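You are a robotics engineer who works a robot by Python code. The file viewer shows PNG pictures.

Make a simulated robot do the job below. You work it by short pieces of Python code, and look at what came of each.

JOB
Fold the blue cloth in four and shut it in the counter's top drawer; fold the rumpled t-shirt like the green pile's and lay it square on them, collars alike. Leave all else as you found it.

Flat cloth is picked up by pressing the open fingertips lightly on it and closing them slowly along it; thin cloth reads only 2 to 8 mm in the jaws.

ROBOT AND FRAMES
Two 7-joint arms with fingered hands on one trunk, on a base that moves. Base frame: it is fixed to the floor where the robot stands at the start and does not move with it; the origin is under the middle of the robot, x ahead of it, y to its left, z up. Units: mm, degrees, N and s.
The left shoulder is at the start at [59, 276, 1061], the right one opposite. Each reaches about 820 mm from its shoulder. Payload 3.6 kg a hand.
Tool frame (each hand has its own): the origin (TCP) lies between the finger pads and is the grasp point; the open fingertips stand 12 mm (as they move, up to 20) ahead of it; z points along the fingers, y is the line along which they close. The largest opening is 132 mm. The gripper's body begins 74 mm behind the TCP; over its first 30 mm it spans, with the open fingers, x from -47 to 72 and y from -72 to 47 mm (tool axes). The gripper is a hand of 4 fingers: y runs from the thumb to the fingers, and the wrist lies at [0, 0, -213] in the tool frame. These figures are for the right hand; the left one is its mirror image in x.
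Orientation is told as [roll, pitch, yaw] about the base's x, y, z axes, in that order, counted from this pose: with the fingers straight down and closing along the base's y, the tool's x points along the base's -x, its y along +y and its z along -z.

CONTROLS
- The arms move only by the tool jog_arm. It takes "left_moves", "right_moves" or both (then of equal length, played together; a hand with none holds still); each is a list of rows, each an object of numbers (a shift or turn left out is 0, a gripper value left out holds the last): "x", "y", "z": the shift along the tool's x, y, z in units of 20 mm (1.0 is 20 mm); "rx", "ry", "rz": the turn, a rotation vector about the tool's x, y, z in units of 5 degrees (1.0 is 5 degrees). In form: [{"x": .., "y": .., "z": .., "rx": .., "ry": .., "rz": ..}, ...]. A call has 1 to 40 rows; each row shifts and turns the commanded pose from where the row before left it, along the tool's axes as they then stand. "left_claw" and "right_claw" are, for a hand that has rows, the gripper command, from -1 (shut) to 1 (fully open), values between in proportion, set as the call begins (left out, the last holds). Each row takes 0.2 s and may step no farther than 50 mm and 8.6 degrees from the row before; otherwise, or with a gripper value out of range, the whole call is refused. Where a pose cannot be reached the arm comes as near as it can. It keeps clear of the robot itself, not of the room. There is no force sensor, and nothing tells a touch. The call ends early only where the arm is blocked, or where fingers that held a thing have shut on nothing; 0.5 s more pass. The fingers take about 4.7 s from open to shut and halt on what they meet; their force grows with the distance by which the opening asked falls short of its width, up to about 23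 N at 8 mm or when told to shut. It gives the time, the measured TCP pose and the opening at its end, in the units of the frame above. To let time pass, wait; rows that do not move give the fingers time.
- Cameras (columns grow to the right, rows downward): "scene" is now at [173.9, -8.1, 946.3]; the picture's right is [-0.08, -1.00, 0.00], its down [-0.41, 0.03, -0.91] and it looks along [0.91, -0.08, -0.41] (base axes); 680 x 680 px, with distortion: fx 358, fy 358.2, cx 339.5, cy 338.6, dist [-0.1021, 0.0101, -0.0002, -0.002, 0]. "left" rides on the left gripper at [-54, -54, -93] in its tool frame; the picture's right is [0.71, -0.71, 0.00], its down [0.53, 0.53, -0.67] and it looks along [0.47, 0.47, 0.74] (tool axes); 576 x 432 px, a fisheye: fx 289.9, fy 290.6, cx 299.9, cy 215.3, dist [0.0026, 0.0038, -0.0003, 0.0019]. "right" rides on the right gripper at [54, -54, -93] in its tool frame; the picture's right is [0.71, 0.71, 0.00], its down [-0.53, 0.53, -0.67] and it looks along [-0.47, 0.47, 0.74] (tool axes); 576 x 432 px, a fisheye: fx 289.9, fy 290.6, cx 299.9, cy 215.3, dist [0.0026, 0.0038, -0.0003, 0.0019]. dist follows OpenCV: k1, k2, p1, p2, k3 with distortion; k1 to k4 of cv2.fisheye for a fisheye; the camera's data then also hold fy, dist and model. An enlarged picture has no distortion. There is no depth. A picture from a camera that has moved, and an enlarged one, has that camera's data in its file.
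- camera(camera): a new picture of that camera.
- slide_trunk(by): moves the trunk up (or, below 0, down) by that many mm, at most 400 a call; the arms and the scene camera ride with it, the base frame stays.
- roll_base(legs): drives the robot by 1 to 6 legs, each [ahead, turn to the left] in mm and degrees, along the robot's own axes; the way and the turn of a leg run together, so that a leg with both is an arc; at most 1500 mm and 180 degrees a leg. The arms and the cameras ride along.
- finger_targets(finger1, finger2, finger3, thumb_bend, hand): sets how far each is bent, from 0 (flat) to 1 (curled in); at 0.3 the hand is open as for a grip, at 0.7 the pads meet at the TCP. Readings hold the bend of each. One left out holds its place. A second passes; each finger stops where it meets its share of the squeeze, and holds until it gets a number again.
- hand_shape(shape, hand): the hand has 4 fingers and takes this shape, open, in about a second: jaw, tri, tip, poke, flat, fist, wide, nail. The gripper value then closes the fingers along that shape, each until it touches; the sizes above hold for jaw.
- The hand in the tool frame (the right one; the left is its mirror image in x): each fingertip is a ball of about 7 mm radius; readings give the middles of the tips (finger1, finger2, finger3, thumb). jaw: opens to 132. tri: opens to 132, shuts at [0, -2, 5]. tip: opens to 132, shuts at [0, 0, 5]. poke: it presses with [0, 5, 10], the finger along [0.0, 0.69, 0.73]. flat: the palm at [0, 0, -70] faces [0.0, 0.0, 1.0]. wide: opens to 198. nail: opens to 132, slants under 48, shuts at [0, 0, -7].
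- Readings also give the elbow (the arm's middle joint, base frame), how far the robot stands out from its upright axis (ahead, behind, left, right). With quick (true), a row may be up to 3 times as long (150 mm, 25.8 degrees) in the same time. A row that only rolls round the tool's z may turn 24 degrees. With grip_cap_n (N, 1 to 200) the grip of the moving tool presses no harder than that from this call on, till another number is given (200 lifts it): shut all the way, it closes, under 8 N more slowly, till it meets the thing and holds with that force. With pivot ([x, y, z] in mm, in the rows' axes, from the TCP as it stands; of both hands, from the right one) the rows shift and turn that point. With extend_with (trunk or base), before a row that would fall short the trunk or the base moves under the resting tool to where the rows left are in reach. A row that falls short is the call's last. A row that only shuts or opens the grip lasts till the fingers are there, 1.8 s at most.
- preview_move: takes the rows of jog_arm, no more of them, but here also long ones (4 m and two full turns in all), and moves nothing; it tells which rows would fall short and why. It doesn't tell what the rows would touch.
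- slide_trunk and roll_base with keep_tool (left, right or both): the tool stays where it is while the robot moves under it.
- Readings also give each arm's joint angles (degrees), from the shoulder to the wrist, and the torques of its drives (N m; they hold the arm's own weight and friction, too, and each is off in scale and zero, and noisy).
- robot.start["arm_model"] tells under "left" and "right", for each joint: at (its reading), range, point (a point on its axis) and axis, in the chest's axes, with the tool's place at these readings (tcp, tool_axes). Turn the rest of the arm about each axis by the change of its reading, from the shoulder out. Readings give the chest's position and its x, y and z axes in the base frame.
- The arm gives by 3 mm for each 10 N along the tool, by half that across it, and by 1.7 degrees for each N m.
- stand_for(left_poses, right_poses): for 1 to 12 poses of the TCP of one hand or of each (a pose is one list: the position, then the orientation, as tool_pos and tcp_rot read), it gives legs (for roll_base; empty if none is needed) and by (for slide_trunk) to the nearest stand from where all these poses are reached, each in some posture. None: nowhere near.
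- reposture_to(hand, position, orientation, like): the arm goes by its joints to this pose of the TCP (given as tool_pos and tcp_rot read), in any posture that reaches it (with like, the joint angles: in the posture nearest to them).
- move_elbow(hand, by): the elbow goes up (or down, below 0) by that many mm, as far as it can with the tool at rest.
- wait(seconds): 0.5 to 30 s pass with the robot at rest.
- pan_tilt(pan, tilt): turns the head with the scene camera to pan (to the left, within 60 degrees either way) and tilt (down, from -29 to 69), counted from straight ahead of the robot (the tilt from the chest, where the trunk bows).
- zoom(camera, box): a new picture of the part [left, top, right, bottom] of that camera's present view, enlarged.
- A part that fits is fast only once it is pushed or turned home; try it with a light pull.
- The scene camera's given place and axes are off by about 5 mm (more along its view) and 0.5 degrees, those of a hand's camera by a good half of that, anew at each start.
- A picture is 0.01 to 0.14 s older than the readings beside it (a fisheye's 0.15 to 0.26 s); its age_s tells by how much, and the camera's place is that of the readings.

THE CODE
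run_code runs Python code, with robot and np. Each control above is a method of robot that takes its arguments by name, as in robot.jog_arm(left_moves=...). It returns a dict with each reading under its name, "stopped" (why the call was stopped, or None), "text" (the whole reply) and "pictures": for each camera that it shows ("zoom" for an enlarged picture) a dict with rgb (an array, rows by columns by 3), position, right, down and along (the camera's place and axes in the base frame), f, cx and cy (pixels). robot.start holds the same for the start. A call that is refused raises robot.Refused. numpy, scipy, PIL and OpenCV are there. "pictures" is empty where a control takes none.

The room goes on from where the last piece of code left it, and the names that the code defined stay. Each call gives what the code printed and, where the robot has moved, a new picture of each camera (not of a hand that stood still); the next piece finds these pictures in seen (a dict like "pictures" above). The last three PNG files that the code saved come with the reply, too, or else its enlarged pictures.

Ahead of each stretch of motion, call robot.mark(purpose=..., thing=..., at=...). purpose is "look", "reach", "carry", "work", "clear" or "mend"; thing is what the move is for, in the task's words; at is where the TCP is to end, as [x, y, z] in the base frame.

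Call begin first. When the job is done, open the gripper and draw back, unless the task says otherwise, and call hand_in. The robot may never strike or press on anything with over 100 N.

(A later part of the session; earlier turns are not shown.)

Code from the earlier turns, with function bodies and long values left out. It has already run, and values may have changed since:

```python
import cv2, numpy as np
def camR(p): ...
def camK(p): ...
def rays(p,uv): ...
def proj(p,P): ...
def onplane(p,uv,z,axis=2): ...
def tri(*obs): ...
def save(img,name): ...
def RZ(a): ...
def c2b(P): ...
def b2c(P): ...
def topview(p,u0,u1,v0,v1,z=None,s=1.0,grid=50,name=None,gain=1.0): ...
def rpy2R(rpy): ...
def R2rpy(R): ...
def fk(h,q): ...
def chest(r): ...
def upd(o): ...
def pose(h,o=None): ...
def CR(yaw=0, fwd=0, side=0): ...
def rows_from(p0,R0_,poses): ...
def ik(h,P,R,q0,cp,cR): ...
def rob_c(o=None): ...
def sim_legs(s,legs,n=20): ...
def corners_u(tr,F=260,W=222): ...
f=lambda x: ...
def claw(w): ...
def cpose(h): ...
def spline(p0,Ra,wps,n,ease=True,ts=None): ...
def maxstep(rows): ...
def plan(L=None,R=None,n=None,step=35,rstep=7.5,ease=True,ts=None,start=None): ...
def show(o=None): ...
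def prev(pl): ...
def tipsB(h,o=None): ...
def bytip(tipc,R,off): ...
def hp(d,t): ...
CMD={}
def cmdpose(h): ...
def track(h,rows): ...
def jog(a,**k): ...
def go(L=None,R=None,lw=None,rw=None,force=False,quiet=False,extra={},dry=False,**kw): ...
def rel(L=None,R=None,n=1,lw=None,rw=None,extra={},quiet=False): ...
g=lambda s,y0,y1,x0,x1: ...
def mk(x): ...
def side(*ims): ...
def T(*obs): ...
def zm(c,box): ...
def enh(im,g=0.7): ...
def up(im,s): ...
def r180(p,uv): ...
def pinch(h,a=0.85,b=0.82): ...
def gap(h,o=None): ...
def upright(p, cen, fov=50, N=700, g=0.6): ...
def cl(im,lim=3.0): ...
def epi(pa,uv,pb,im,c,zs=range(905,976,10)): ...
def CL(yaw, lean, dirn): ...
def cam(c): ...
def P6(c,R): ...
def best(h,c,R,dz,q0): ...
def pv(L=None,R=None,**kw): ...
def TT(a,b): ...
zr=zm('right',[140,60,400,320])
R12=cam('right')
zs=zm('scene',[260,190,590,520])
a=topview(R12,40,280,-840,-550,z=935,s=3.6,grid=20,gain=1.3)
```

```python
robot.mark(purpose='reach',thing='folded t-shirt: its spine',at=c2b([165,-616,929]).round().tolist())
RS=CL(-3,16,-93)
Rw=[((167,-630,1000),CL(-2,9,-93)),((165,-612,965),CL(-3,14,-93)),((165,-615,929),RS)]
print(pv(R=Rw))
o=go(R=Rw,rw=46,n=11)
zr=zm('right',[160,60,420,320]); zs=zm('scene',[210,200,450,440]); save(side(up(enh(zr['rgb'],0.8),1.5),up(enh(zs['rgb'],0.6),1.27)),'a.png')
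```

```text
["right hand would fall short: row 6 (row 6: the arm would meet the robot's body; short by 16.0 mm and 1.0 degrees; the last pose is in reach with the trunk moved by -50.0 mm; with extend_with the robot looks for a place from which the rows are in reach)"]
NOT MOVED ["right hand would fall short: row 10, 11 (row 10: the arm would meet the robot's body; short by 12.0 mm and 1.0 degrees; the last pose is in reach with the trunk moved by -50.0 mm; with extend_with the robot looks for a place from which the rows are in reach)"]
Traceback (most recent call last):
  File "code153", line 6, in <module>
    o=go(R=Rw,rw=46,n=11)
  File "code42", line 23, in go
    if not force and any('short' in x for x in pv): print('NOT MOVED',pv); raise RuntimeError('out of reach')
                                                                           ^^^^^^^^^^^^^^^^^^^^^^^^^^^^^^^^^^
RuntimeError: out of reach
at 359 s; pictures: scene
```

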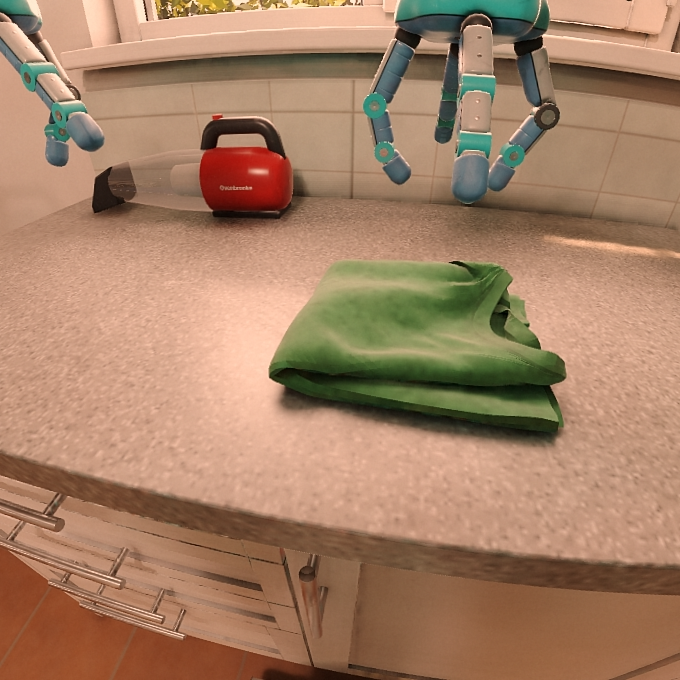

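```python
for lean in (10,11,12,13,14):
    for fwd in (0,-4):
        RS=CR(-3,fwd,-lean)
        Rw=[((167,-630,1000),CR(-2,fwd/2,-lean*0.55)),((165,-613,965),CR(-3,fwd,-lean*0.9)),((165,-615,927),RS)]
        print(lean,fwd,[x[:110] for x in pv(R=Rw,n=11)])
```

```text
10 0 ['every row is in reach']
10 -4 ['every row is in reach']
11 0 ['every row is in reach']
11 -4 ['every row is in reach']
12 0 ['every row is in reach']
12 -4 ['every row is in reach']
13 0 ['every row is in reach']
13 -4 ['every row is in reach']
14 0 ['every row is in reach']
14 -4 ['every row is in reach']
at 359 s; pictures: scene
```

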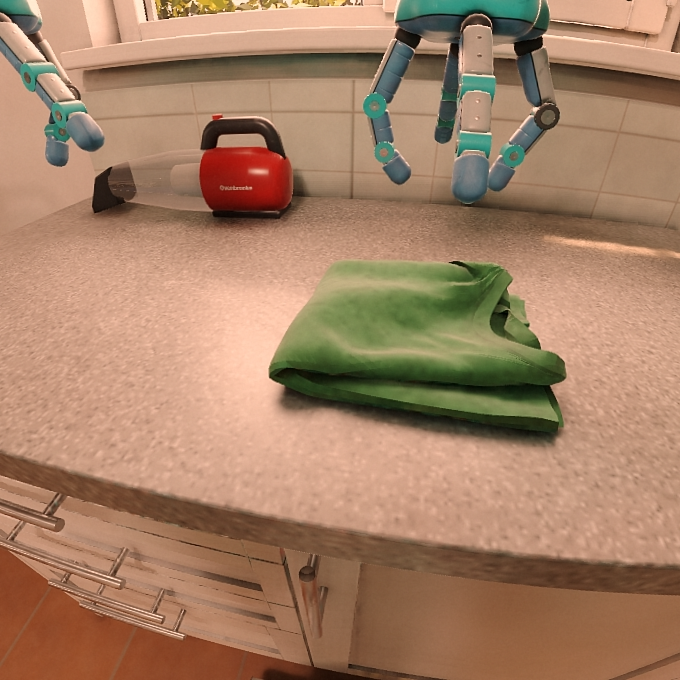

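```python
RS=CR(-3,0,-13)
Rw=[((167,-630,1000),CR(-2,0,-7)),((165,-612,965),CR(-3,0,-12)),((165,-615,931),RS)]
o=go(R=Rw,rw=46,n=11)
zr=zm('right',[160,60,420,320]); zs=zm('scene',[210,200,450,440]); save(side(up(enh(zr['rgb'],0.8),1.5),up(enh(zs['rgb'],0.6),1.27)),'a.png')
```

```text
11 rows
left c [ 120.  -400.5 1069.7] rpy [ 0.  -0.1 75. ] tip w 39.4 q [82.6, 78.7, -68.6, 123.9, -77.5, 88.7, 48.0] 
    tips [[-96.1, 0.2, -9.8], [-0.3, 27.0, 4.9], [95.8, 0.2, -9.8], [1.2, -26.8, 5.0]] bend [0.05, 0.58, 0.05, 0.58] tq [9.96, 4.49, 5.27, -1.81, 0.01, -0.15, -0.13]
right c [ 165.6 -615.4  931. ] rpy [-13.1  -0.5  -2.8] tip w 44.8 q [87.9, -2.2, -77.4, 59.1, 81.6, -96.2, -9.2] 
    tips [[92.5, 0.4, -5.9], [0.5, 29.2, 4.9], [-93.0, 0.6, -7.5], [0.2, -29.8, 5.2]] bend [0.08, 0.56, 0.08, 0.57] tq [15.18, 2.73, 4.9, 0.21, 0.17, 0.17, -0.12]
stopped None clock 361.7 chest [-247.6 -688.4 1203. ] robot [-249.1 -686.8    0.3]
at 362 s; pictures: scene, right, a.png
```

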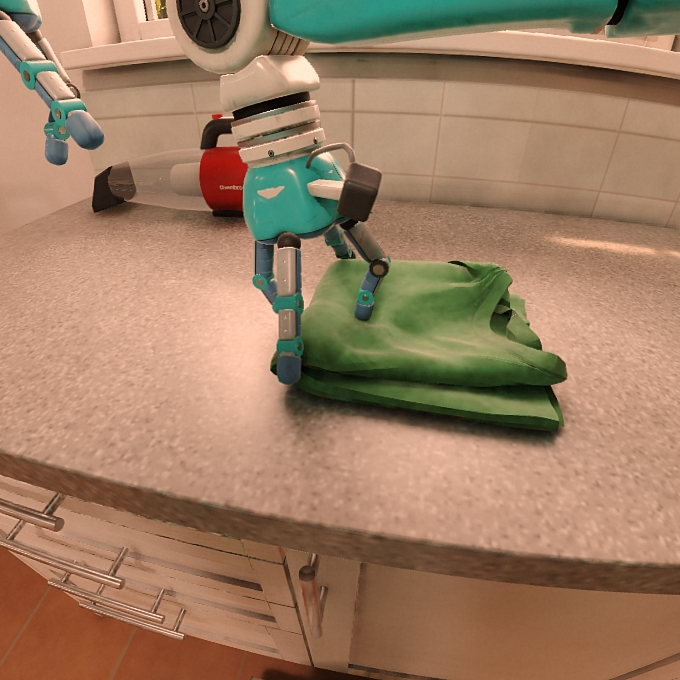

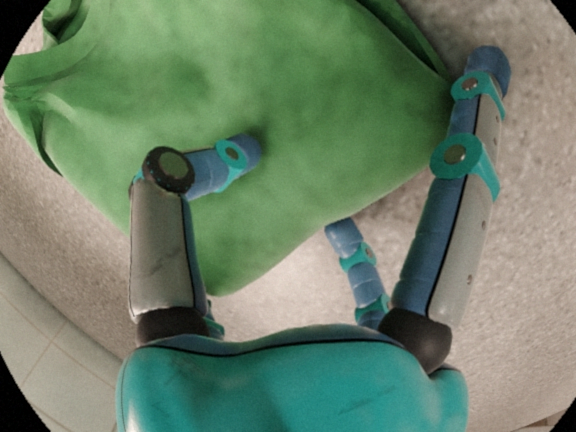

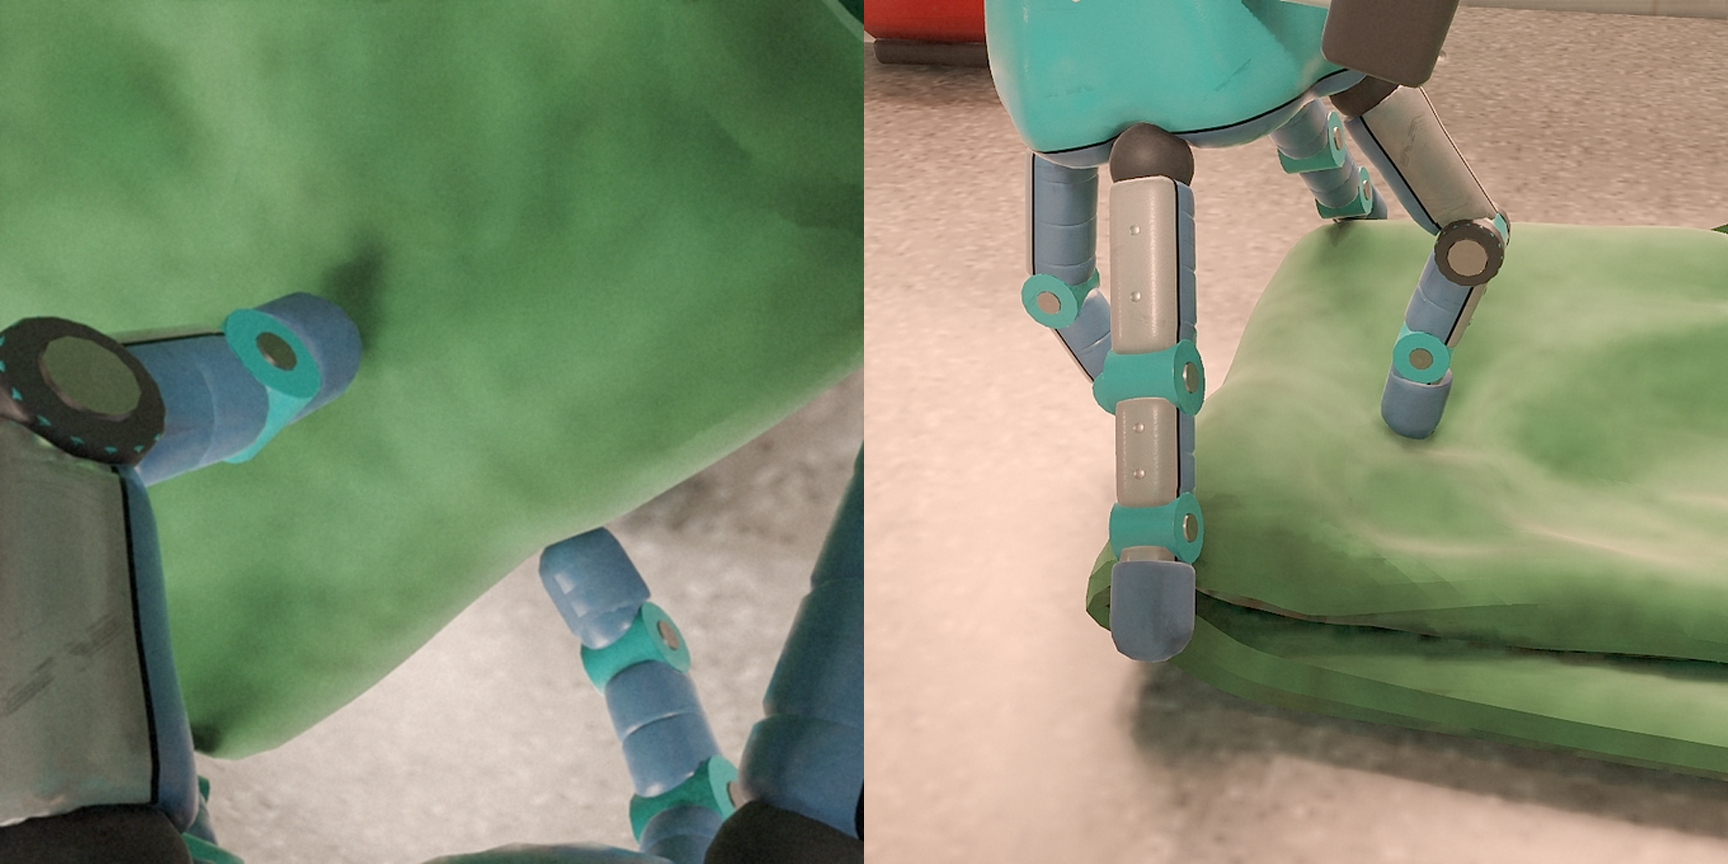

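```python
rel(R=[0,0,-4],n=8,rw=10,quiet=True); print(gap('right'))
pinch('right'); print(gap('right')); show()
zr=zm('right',[160,60,420,320]); zs=zm('scene',[210,200,450,440]); save(side(up(enh(zr['rgb'],0.8),1.5),up(enh(zs['rgb'],0.6),1.27)),'a.png')
```

```text
(18.6, [-0.2, -0.8, 2.7])
(17.9, [0.2, 4.9, 3.3])
left c [ 119.8 -400.5 1069.6] rpy [ 0.  -0.1 75. ] tip w 39.4 q [82.6, 78.7, -68.6, 123.9, -77.5, 88.7, 48.0] 
    tips [[-96.1, 0.2, -9.8], [-0.3, 27.0, 4.9], [95.8, 0.2, -9.8], [1.2, -26.8, 5.0]] bend [0.05, 0.58, 0.05, 0.58] tq [10.38, 4.08, 4.87, -1.82, -0.02, -0.12, -0.03]
right c [ 165.2 -615.7  928.4] rpy [-13.   -0.6  -2.8] fingers w 83.0 q [87.6, -2.2, -77.5, 59.2, 81.4, -96.0, -9.1] 
    tips [[97.2, 0.1, -11.2], [-0.2, 13.8, 4.3], [-89.5, -0.3, -4.0], [0.5, -4.0, 2.3]] bend [0.05, 0.67, 0.12, 0.68] tq [13.08, 2.66, 4.13, 0.31, 0.31, 0.5, -0.15]
stopped None clock 365.6 chest [-247.9 -688.5 1203. ] robot [-249.1 -686.8    0.3]
at 366 s; pictures: scene, right, a.png
```

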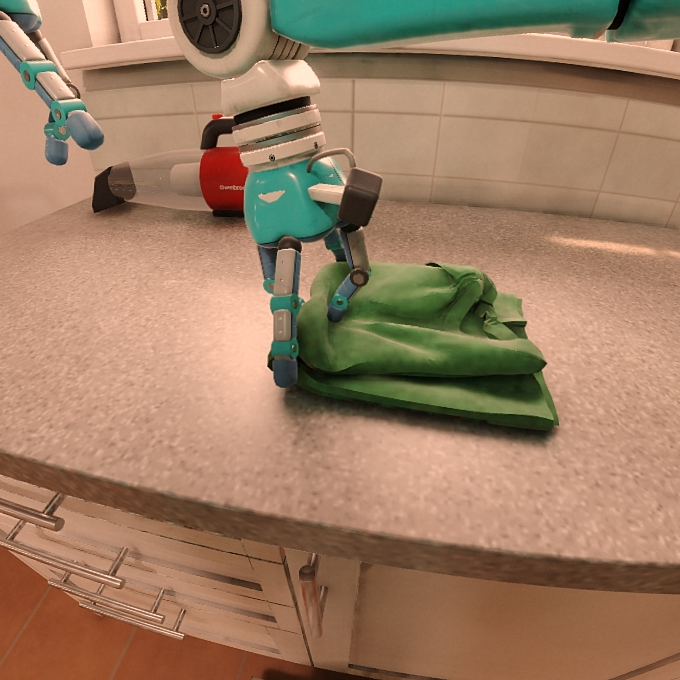

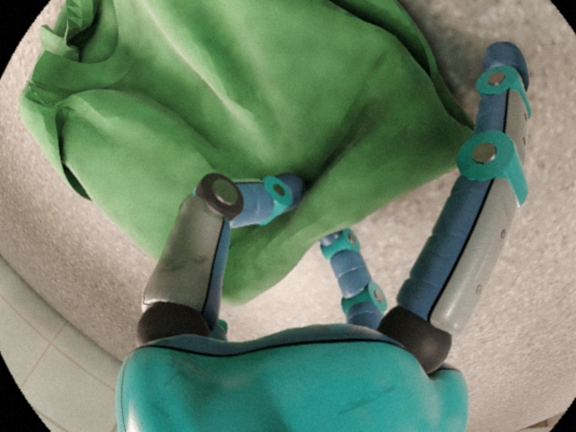

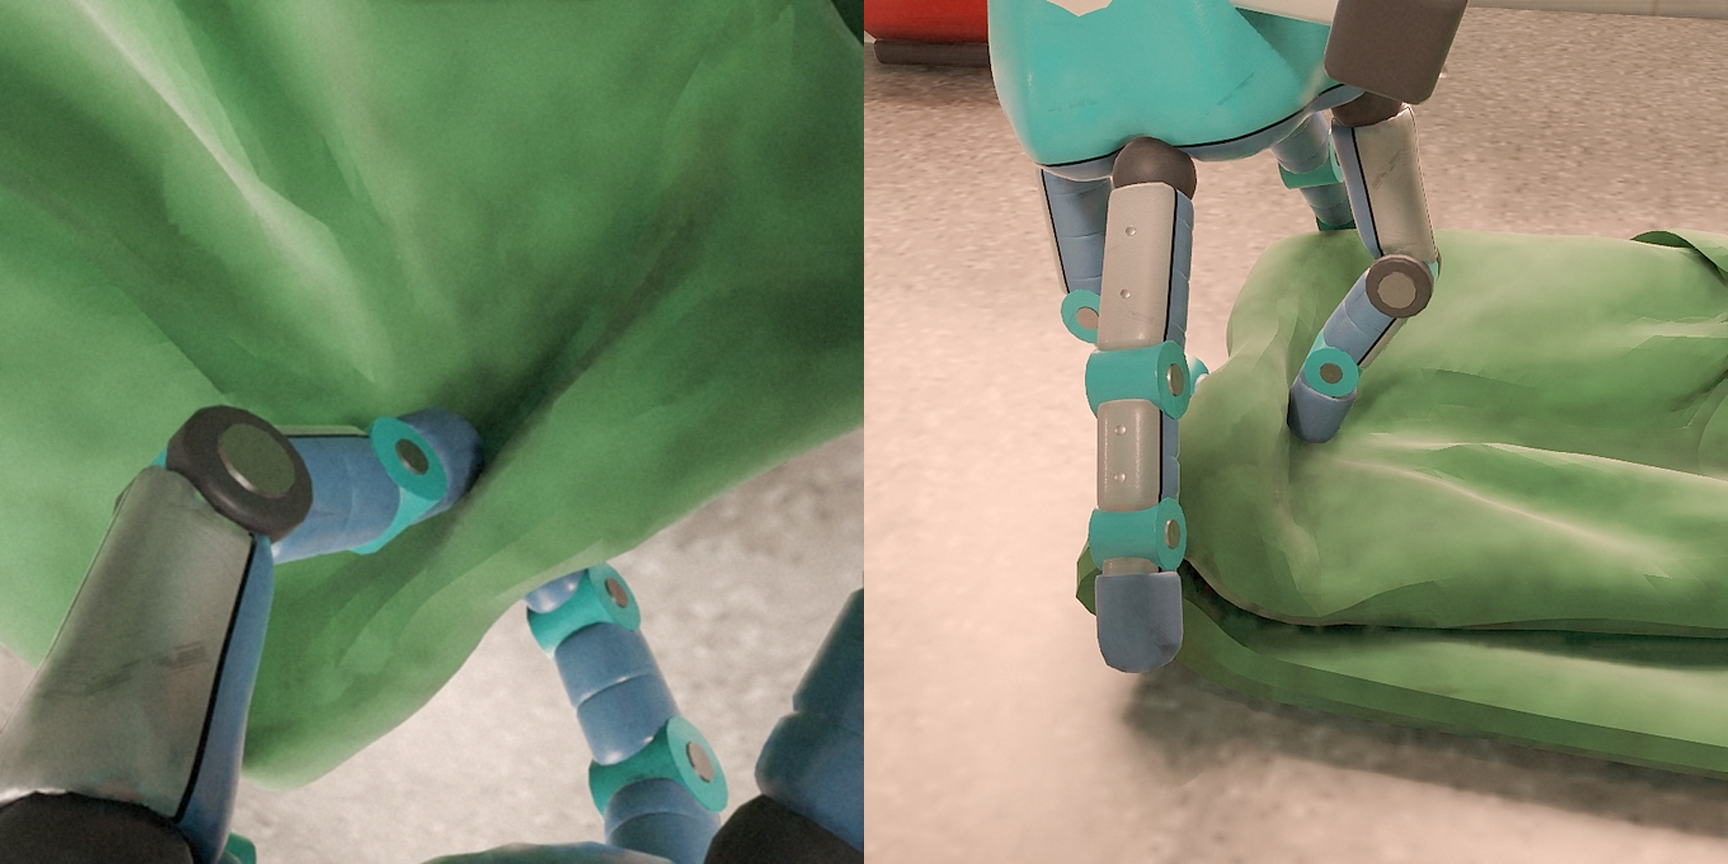

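```python
robot.mark(purpose='carry',thing='folded t-shirt: onto the green pile',at=c2b([75,-1071,990]).round().tolist())
o=go(R=[((166,-624,972),CR(-3,0,-11)),((170,-660,1035),CR(-3,0,-4))],n=8,quiet=True)
print(gap('right'))
if gap('right')[0]>12:
    o=upd(robot.slide_trunk(by=130)); CMD.clear(); show(); print(gap('right'))
```

```text
(16.4, [0.2, 6.7, 2.8])
left c [ 119.8 -400.7 1198.3] rpy [ 0.  -0.2 75. ] tip w 39.4 q [68.2, 73.5, -51.0, 123.0, -81.4, 98.3, 49.6] 
    tips [[-96.1, 0.2, -9.8], [-0.3, 27.0, 4.9], [95.8, 0.2, -9.8], [1.2, -26.8, 5.0]] bend [0.05, 0.58, 0.05, 0.58] tq [11.46, 5.48, 5.29, -1.43, 0.09, -0.08, -0.13]
right c [ 170.9 -660.3 1164.2] rpy [-4.2 -0.2 -3.1] fingers w 82.6 q [82.4, 11.0, -56.4, 79.8, 76.9, -109.1, -6.3] 
    tips [[97.2, 0.1, -11.2], [0.4, 14.8, 4.1], [-97.9, -0.3, -10.7], [0.0, -1.4, 1.5]] bend [0.05, 0.66, 0.0, 0.68] tq [16.62, 2.77, 5.85, 0.47, 0.33, 0.1, -0.12]
stopped None clock 369.9 chest [-249.9 -688.3 1332.9] robot [-249.1 -686.8    0.3]
(16.4, [0.2, 6.7, 2.8])
at 370 s; pictures: scene, right, left
```

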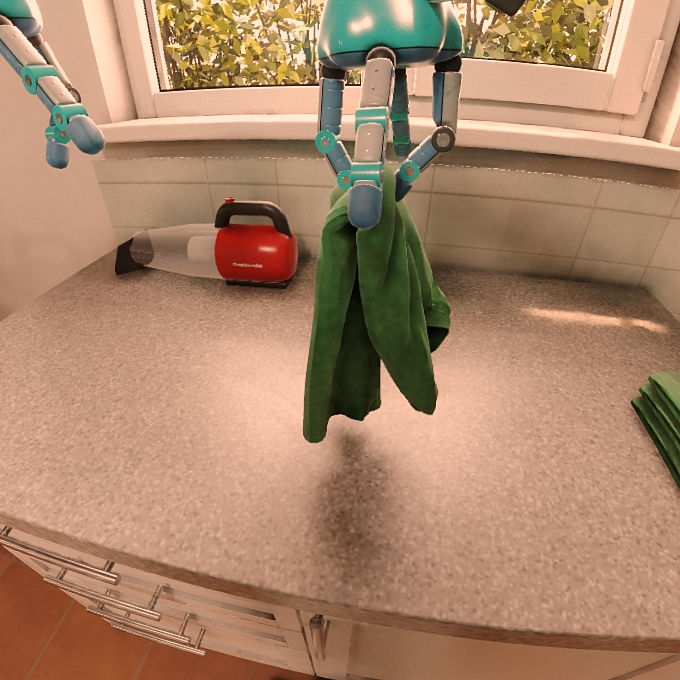

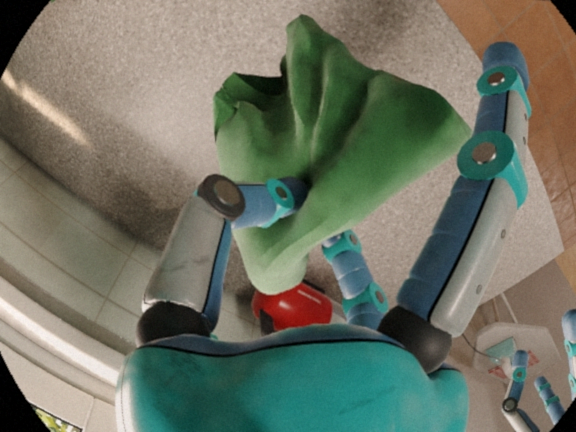

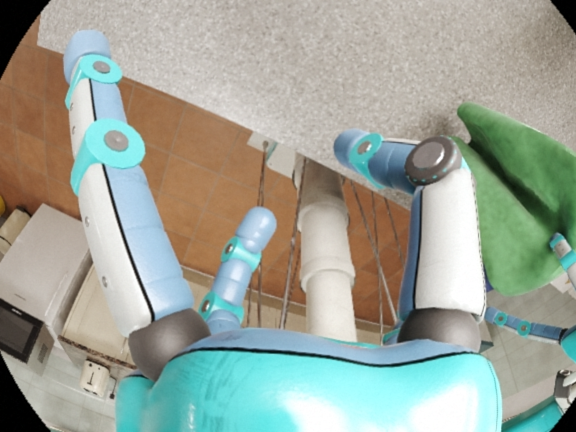

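```python
S13=seen['scene']; R13=seen['right']; L13=seen['left']
zs=zm('scene',[230,160,530,460]); save(up(enh(zs['rgb'],0.5),1.6),'a.png')
zl=zm('left',[380,80,576,310]); save(up(enh(zl['rgb'],0.8),1.6),'b.png')
zr=zm('right',[190,0,480,290]); save(up(enh(zr['rgb'],0.75),1.8),'c.png')
print('hem near',T((S13,(312,440)),(L13,(464,105))))
print('N2',T((S13,(432,412)),(R13,(298,18))))
```

```text
hem near (array([ 182., -612.,  907.]), [29.3, 29.3])
N2 (array([ 126., -713., 1000.]), [1.5, 1.5])
at 372 s; pictures: a.png, b.png, c.png
```

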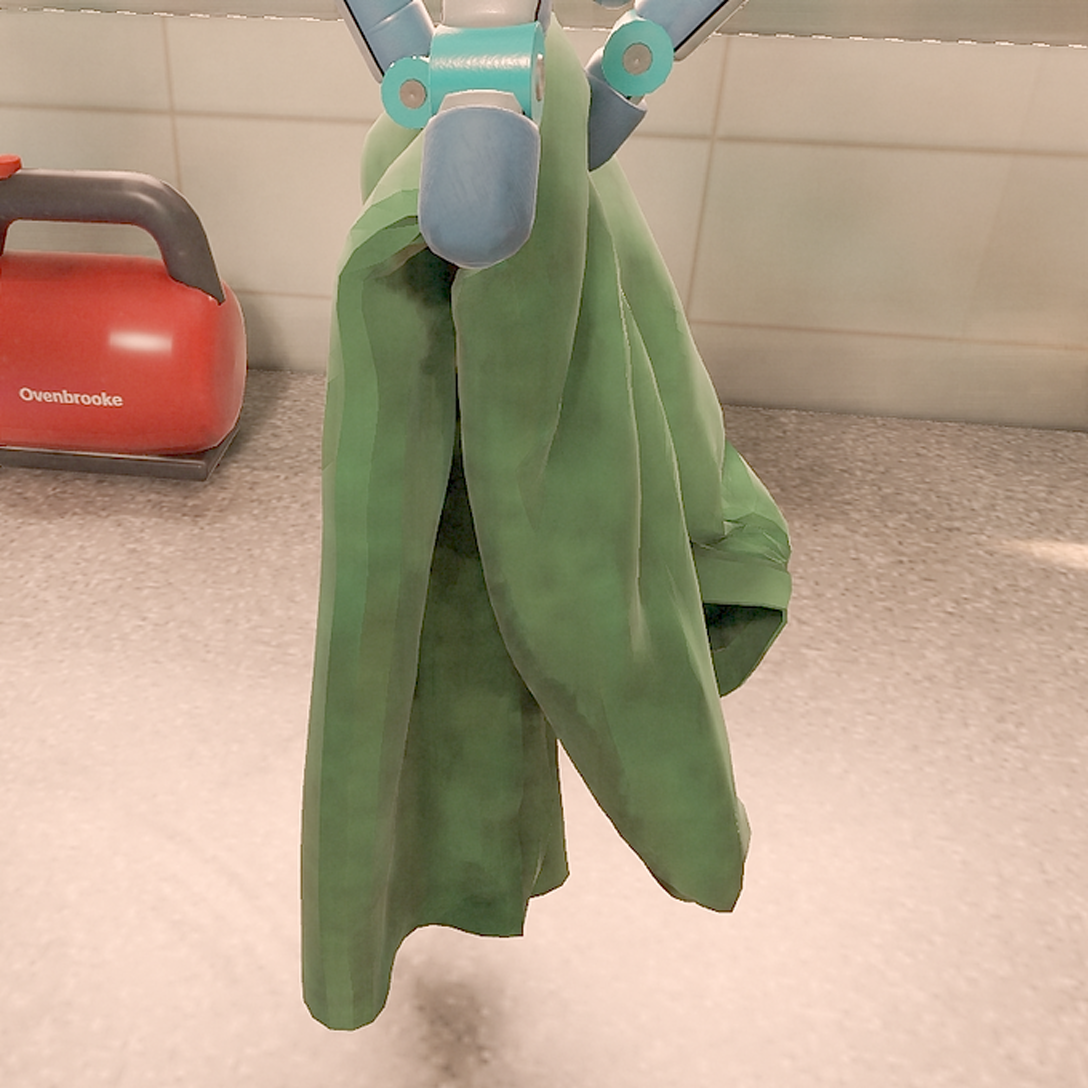

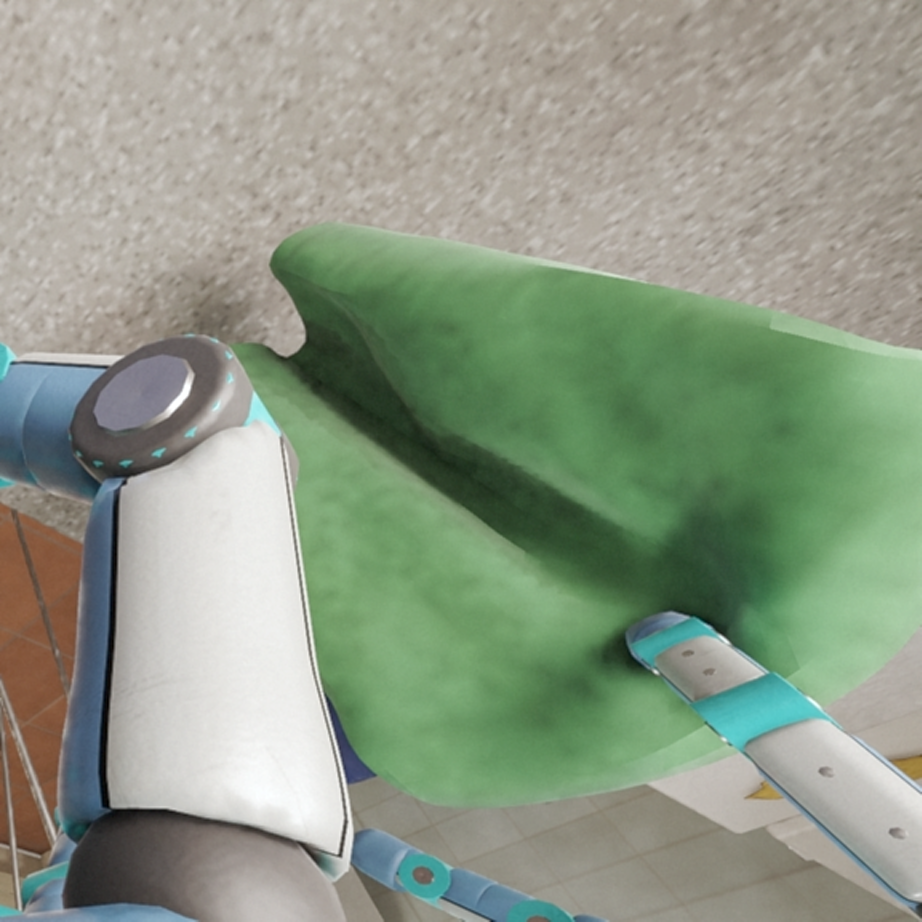

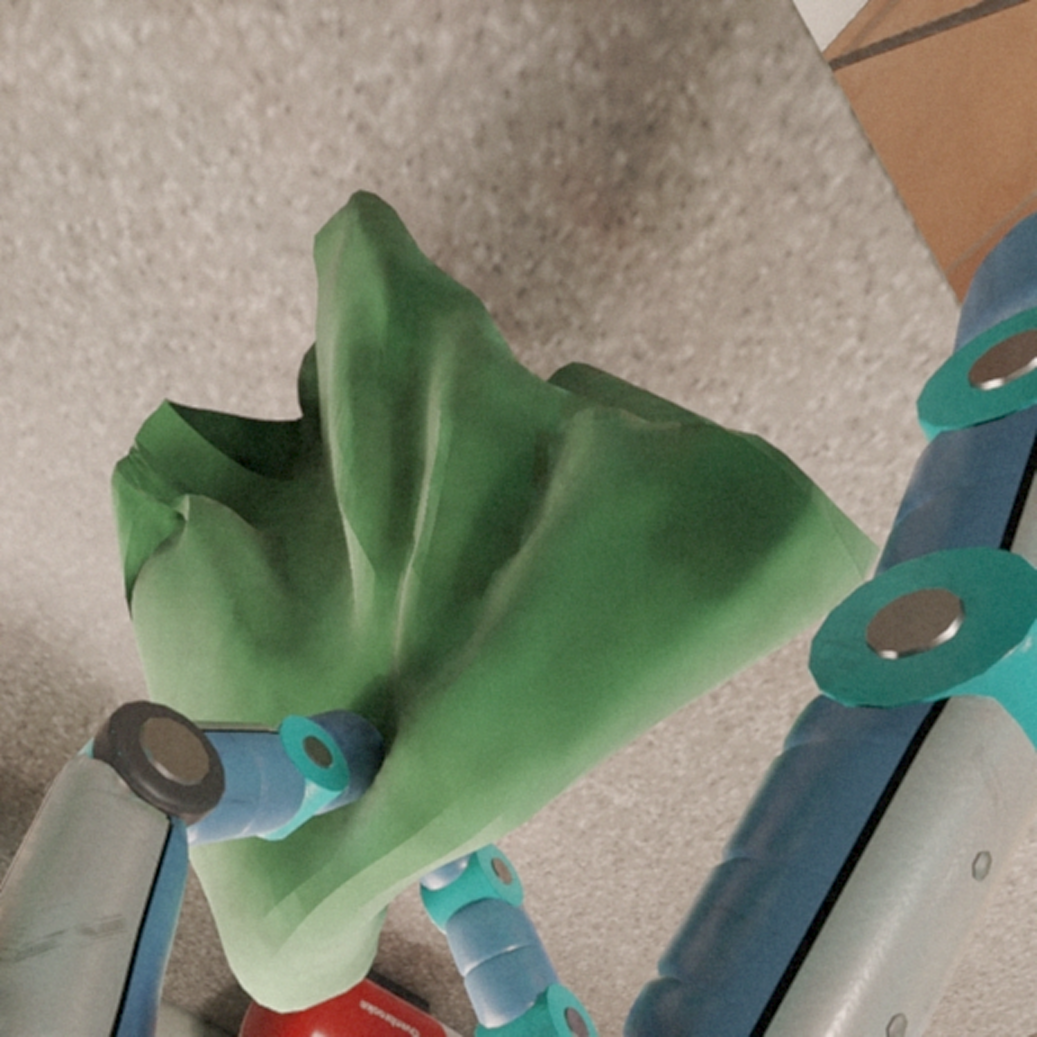

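```python
o=upd(robot.pan_tilt(pan=-32,tilt=34))
Rw=[((195,-780,1180),CR(22,2,-1)),((235,-950,1186),CR(62,4,0)),((270,-1070,1180),CR(91,5,0))]
print(pv(R=Rw,n=22))
o=go(R=Rw,n=22); print(gap('right'))
```

```text
['every row is in reach']
22 rows
left c [ 119.8 -400.7 1199. ] rpy [-0.1 -0.2 75. ] tip w 39.4 q [68.1, 73.6, -51.1, 123.0, -81.7, 98.0, 49.6] 
    tips [[-96.1, 0.2, -9.8], [-0.3, 27.0, 4.9], [95.8, 0.2, -9.8], [1.2, -26.8, 5.0]] bend [0.05, 0.58, 0.05, 0.58] tq [10.07, 4.93, 5.45, -1.15, -0.06, -0.12, -0.14]
right c [  270.1 -1070.1  1178.1] rpy [-4.8 -0.2 90.8] fingers w 82.6 q [68.0, 68.0, -54.6, 86.9, 87.3, -93.4, -148.0] 
    tips [[97.2, 0.1, -11.2], [0.5, 15.5, 4.2], [-97.9, -0.3, -10.7], [-0.5, -0.7, 0.2]] bend [0.05, 0.65, 0.0, 0.72] tq [15.52, 5.59, 6.17, -0.45, 0.1, 0.29, -0.18]
stopped None clock 378.6 chest [-249.9 -688.6 1335.4] robot [-249.1 -686.8    0.3]
(16.7, [0.0, 7.4, 2.2])
at 379 s; pictures: scene, right
```

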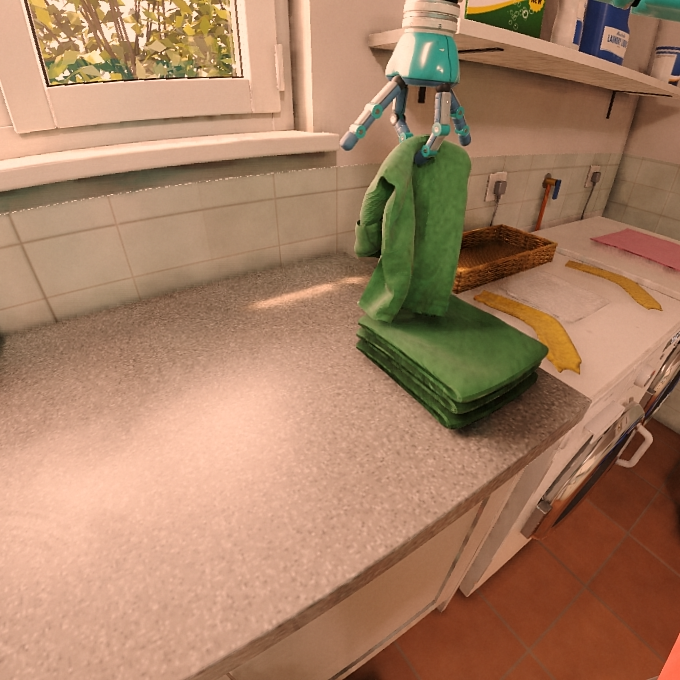

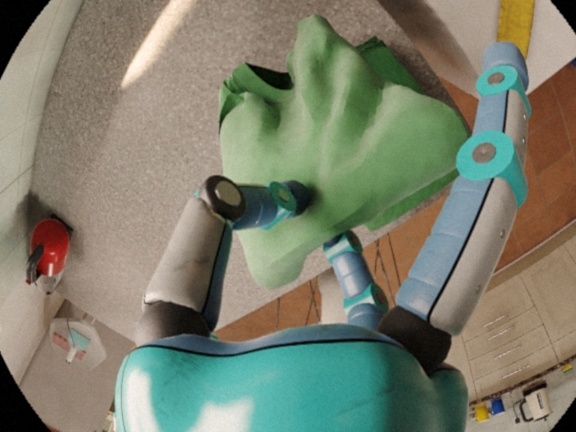

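```python
S14=seen['scene']; R14=seen['right']
zs=zm('scene',[320,110,580,440]); save(up(enh(zs['rgb'],0.5),1.7),'a.png')
zs2=zm('scene',[340,240,480,380]); save(up(enh(zs2['rgb'],0.5),1.5),'b.png')
print(b2c(S14['position']))
for n,p in [('hem L',(361,303)),('hem L2',(388,320)),('hem R',(445,315))]:
    print(n,[b2c(onplane(S14,np.array([p],float),z)).round()[0].tolist() for z in (980,990,1000)])
for n,p in [('pile near L',(462,402)),('near R',(548,349)),('far L',(360,318))]:
    print(n,[b2c(onplane(S14,np.array([p],float),z)).round()[0].tolist() for z in (955,965)])
```

```text
[ -97.4 -736.3 1228.5]
hem L [[276.0, -1004.0, 980.0], [261.0, -993.0, 990.0], [246.0, -982.0, 1000.0]]
hem L2 [[218.0, -1008.0, 980.0], [205.0, -997.0, 990.0], [193.0, -986.0, 1000.0]]
hem R [[187.0, -1084.0, 980.0], [176.0, -1070.0, 990.0], [164.0, -1056.0, 1000.0]]
pile near L [[70.0, -998.0, 955.0], [64.0, -988.0, 965.0]]
near R [[76.0, -1176.0, 955.0], [69.0, -1160.0, 965.0]]
far L [[276.0, -1003.0, 955.0], [262.0, -993.0, 965.0]]
at 379 s; pictures: a.png, b.png
```

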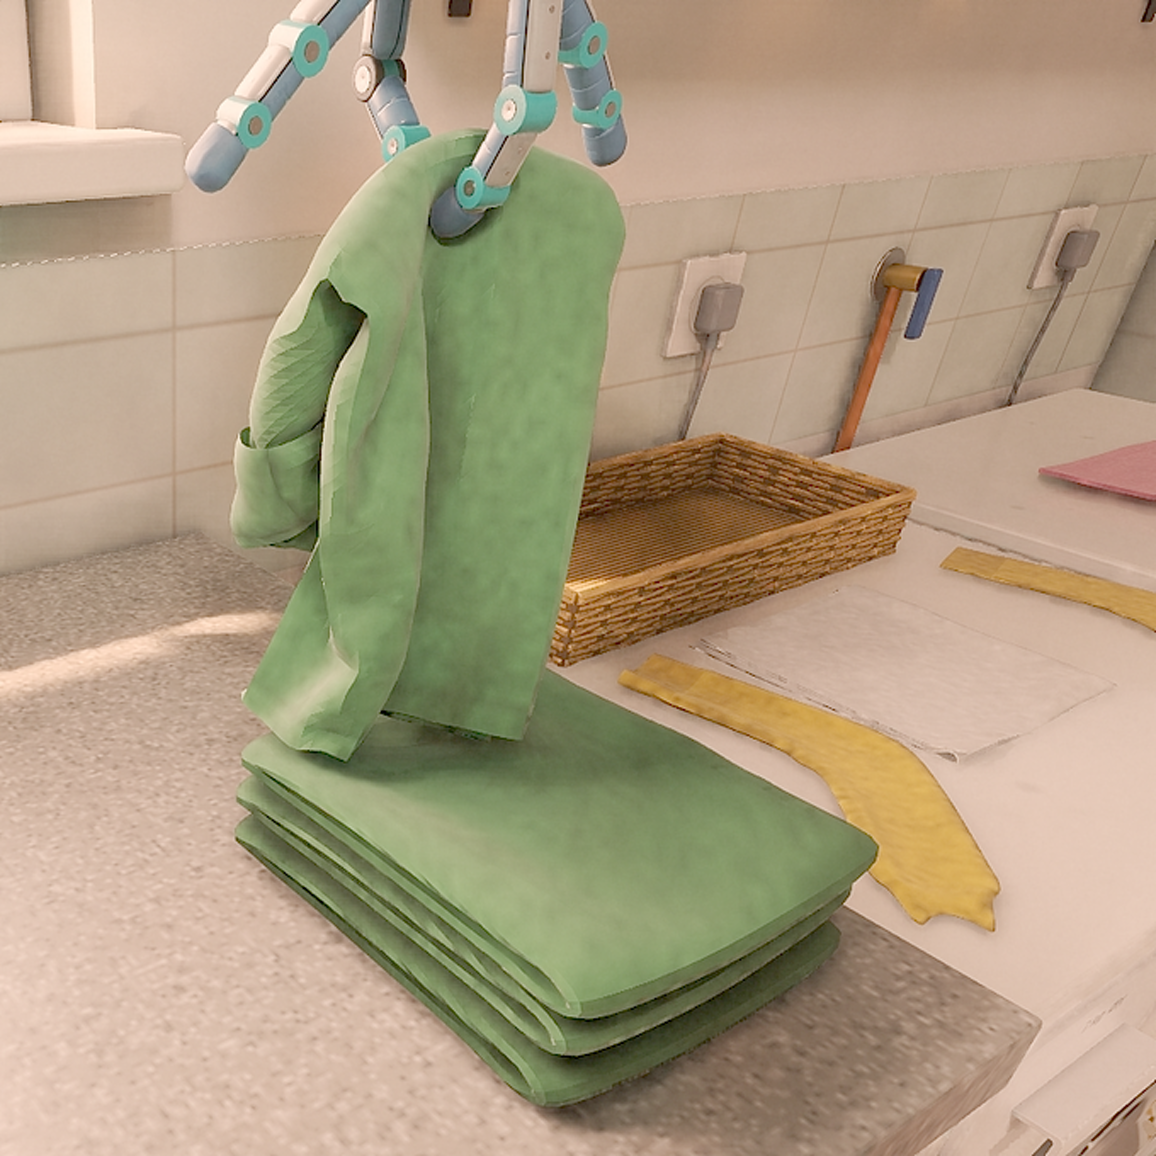

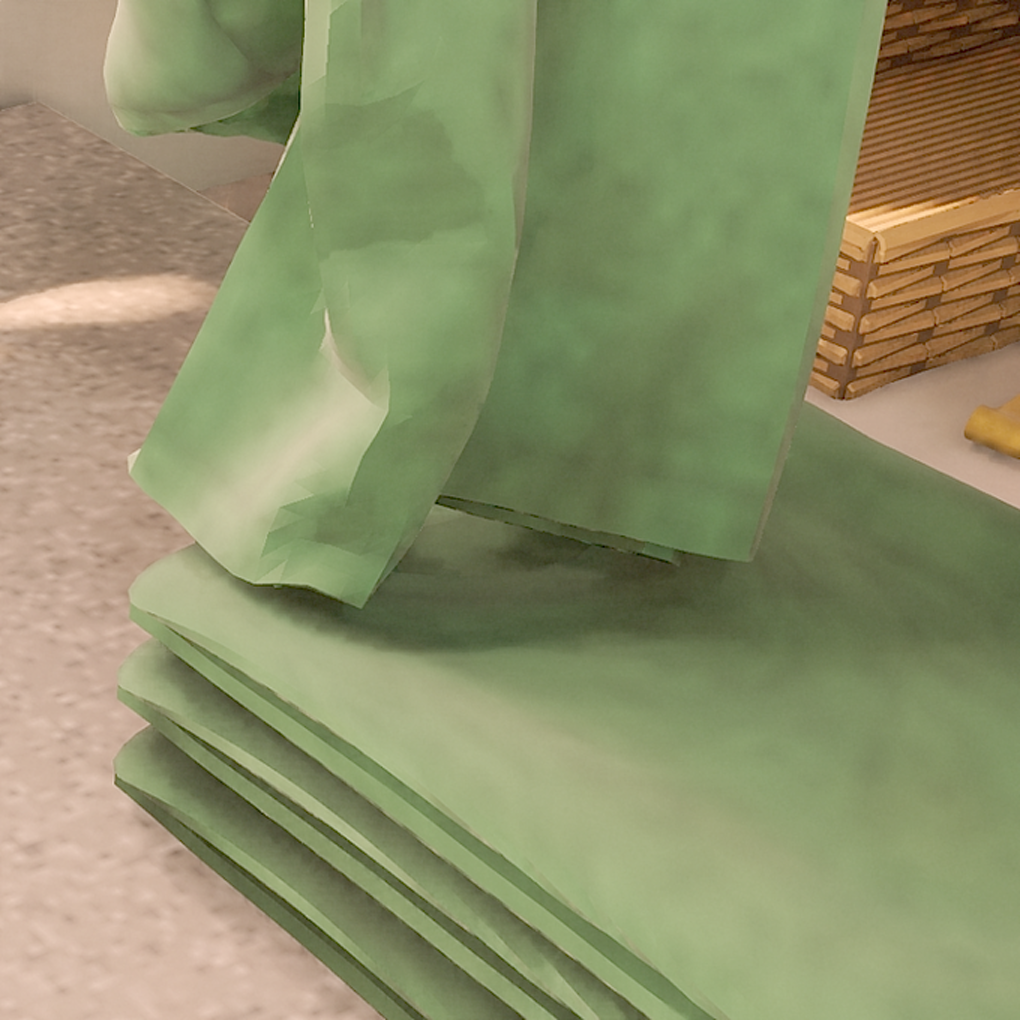

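```python
Lc=cam('left'); 
zl=zm('left',[470,170,576,300]); zr=zm('right',[190,0,490,300]); zs2=zm('scene',[340,240,480,380])
save(up(enh(zl['rgb'],0.8),1.7),'a.png'); save(up(enh(zr['rgb'],0.75),1.9),'b.png'); save(up(enh(zs2['rgb'],0.5),1.0),'c.png')
show()
```

```text
left c [ 119.8 -400.7 1199. ] rpy [-0.1 -0.2 75. ] tip w 39.4 q [68.1, 73.6, -51.1, 123.0, -81.7, 98.0, 49.6] 
    tips [[-96.1, 0.2, -9.8], [-0.3, 27.0, 4.9], [95.8, 0.2, -9.8], [1.2, -26.8, 5.0]] bend [0.05, 0.58, 0.05, 0.58] tq [10.07, 4.93, 5.45, -1.15, -0.06, -0.12, -0.14]
right c [  270.1 -1070.1  1178.1] rpy [-4.8 -0.2 90.8] fingers w 82.6 q [68.0, 68.0, -54.6, 86.9, 87.3, -93.4, -148.0] 
    tips [[97.2, 0.1, -11.2], [0.5, 15.5, 4.2], [-97.9, -0.3, -10.7], [-0.5, -0.7, 0.2]] bend [0.05, 0.65, 0.0, 0.72] tq [15.52, 5.59, 6.17, -0.45, 0.1, 0.29, -0.18]
stopped None clock 378.6 chest [-249.9 -688.6 1335.4] robot [-249.1 -686.8    0.3]
at 379 s; pictures: a.png, b.png, c.png
```

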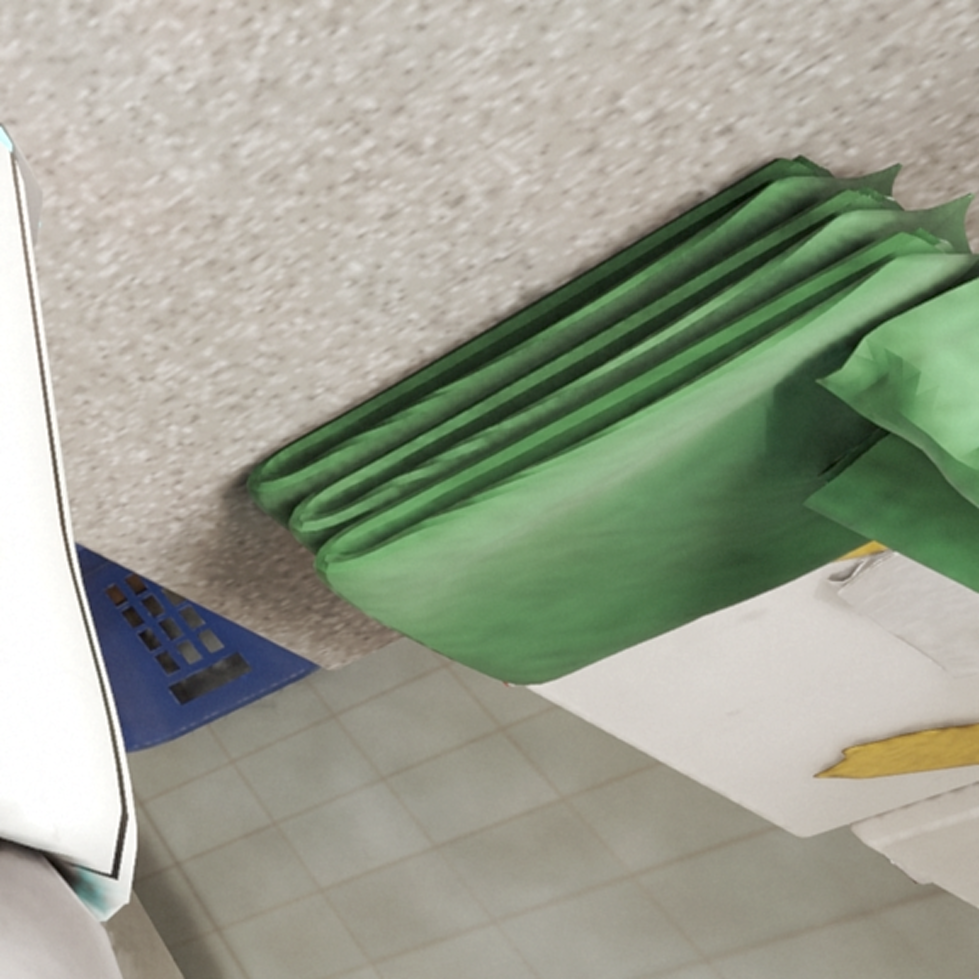

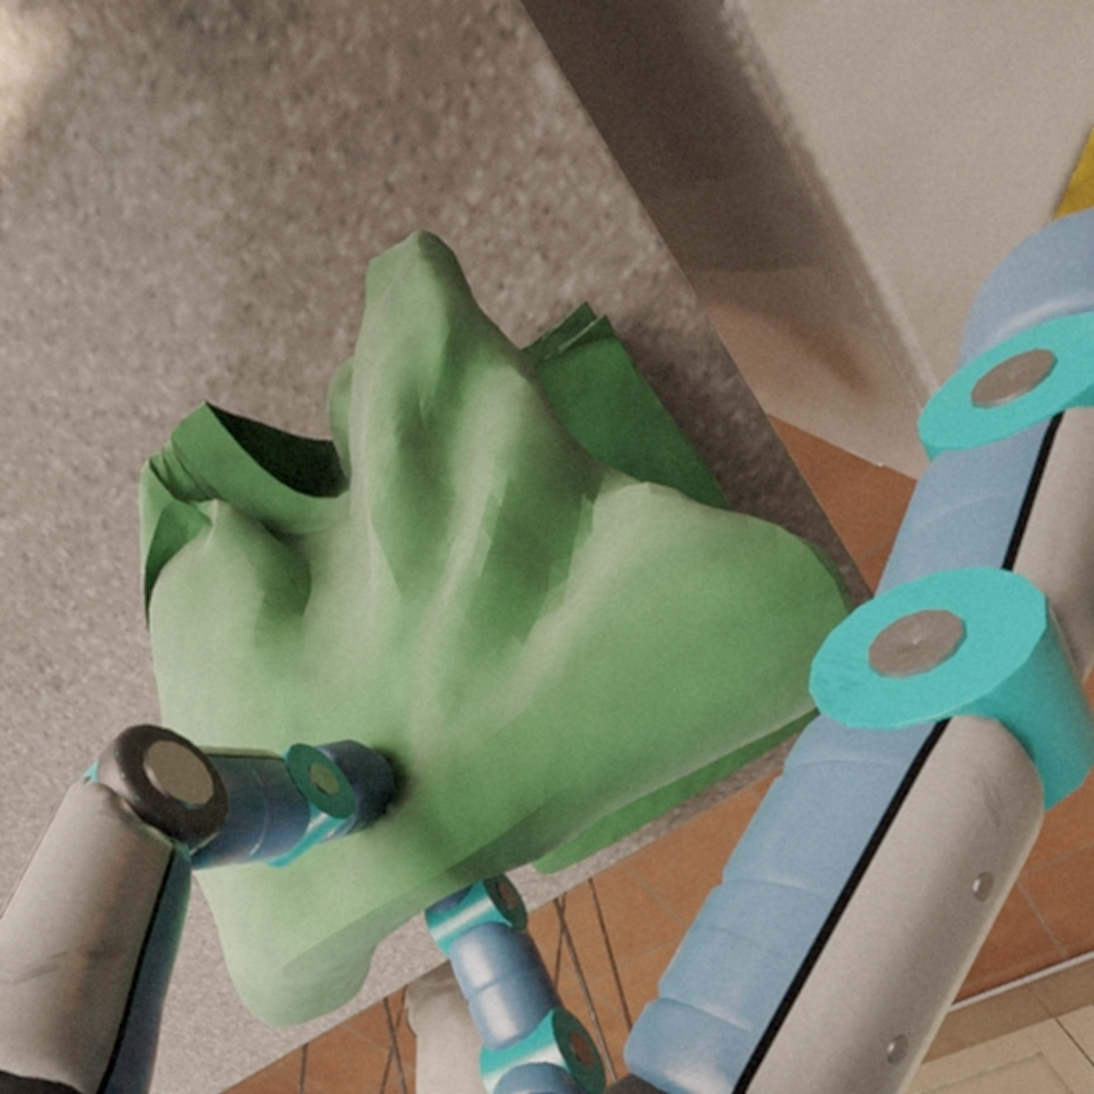

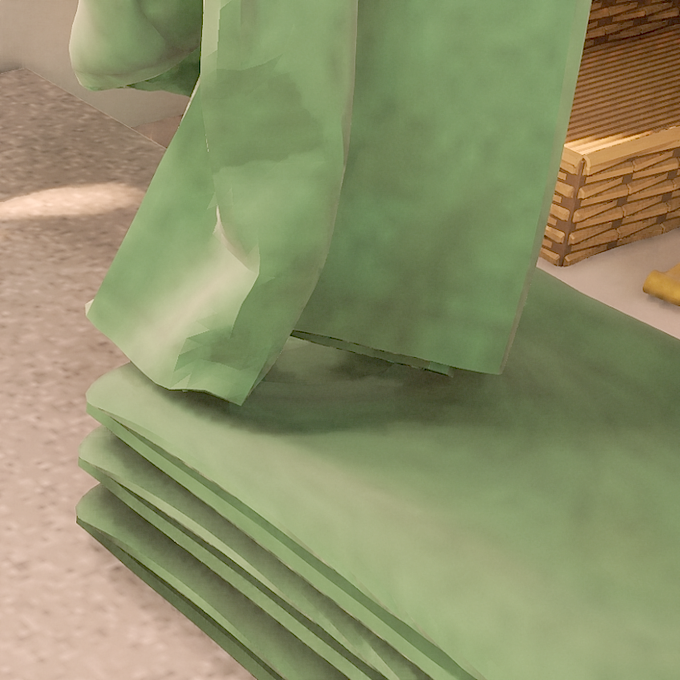

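```python
def TT(a,b): return T((zs2,a),(zl,(b[0]/1.7,b[1]/1.7)))
for n,a,b in [('hem L',(242,404),(818,381)),('hem R',(500,373),(806,503)),('flap tip',(452,376),(820,475)),('kink',(172,390),(862,340)),('pile far L',(88,398),(895,252))]:
    print(n,TT(a,b))
print('near L',T((zs,(578/1.7,1005/1.7)),(zl,(328/1.7,570/1.7))))
print('near R',T((zs,(877/1.7,848/1.7)),(zl,(515/1.7,683/1.7))))
print('bottom near L',T((zs,(545/1.7,1100/1.7)),(zl,(250/1.7,485/1.7))))
# pile's upper outline (right edge) seen from both
for z in (960,965,970,975,980):
    print(z,[b2c(onplane(zs,np.array([[p[0]/1.7,p[1]/1.7]]),z)).round()[0].tolist() for p in [(560,670),(700,742),(870,838)]],[b2c(onplane(zl,np.array([[p[0]/1.7,p[1]/1.7]]),z)).round()[0].tolist() for p in [(860,548),(700,620),(530,684)]])
```

```text
hem L (array([  218., -1013.,   971.]), [2.0, 2.0])
hem R (array([  188., -1085.,   974.]), [2.3, 2.3])
flap tip (array([  198., -1076.,   971.]), [2.2, 2.2])
kink (array([  233., -1000.,   973.]), [1.9, 1.9])
pile far L (array([ 257., -987.,  960.]), [3.2, 3.2])
near L (array([  69., -994.,  961.]), [1.7, 1.7])
near R (array([   67., -1158.,   962.]), [3.7, 3.7])
bottom near L (array([  70., -990.,  915.]), [2.8, 2.8])
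960 [[247.0, -1176.0, 960.0], [162.0, -1176.0, 960.0], [77.0, -1171.0, 960.0]] [[187.0, -1166.0, 960.0], [132.0, -1168.0, 960.0], [70.0, -1159.0, 960.0]]
965 [[241.0, -1168.0, 965.0], [158.0, -1168.0, 965.0], [73.0, -1163.0, 965.0]] [[187.0, -1153.0, 965.0], [132.0, -1156.0, 965.0], [71.0, -1147.0, 965.0]]
970 [[234.0, -1160.0, 970.0], [153.0, -1160.0, 970.0], [70.0, -1155.0, 970.0]] [[187.0, -1141.0, 970.0], [133.0, -1144.0, 970.0], [73.0, -1135.0, 970.0]]
975 [[228.0, -1152.0, 975.0], [148.0, -1152.0, 975.0], [67.0, -1147.0, 975.0]] [[187.0, -1129.0, 975.0], [134.0, -1132.0, 975.0], [75.0, -1123.0, 975.0]]
980 [[221.0, -1143.0, 980.0], [143.0, -1144.0, 980.0], [64.0, -1138.0, 980.0]] [[187.0, -1117.0, 980.0], [135.0, -1119.0, 980.0], [77.0, -1111.0, 980.0]]
at 379 s; pictures: none, as the robot has not moved
```

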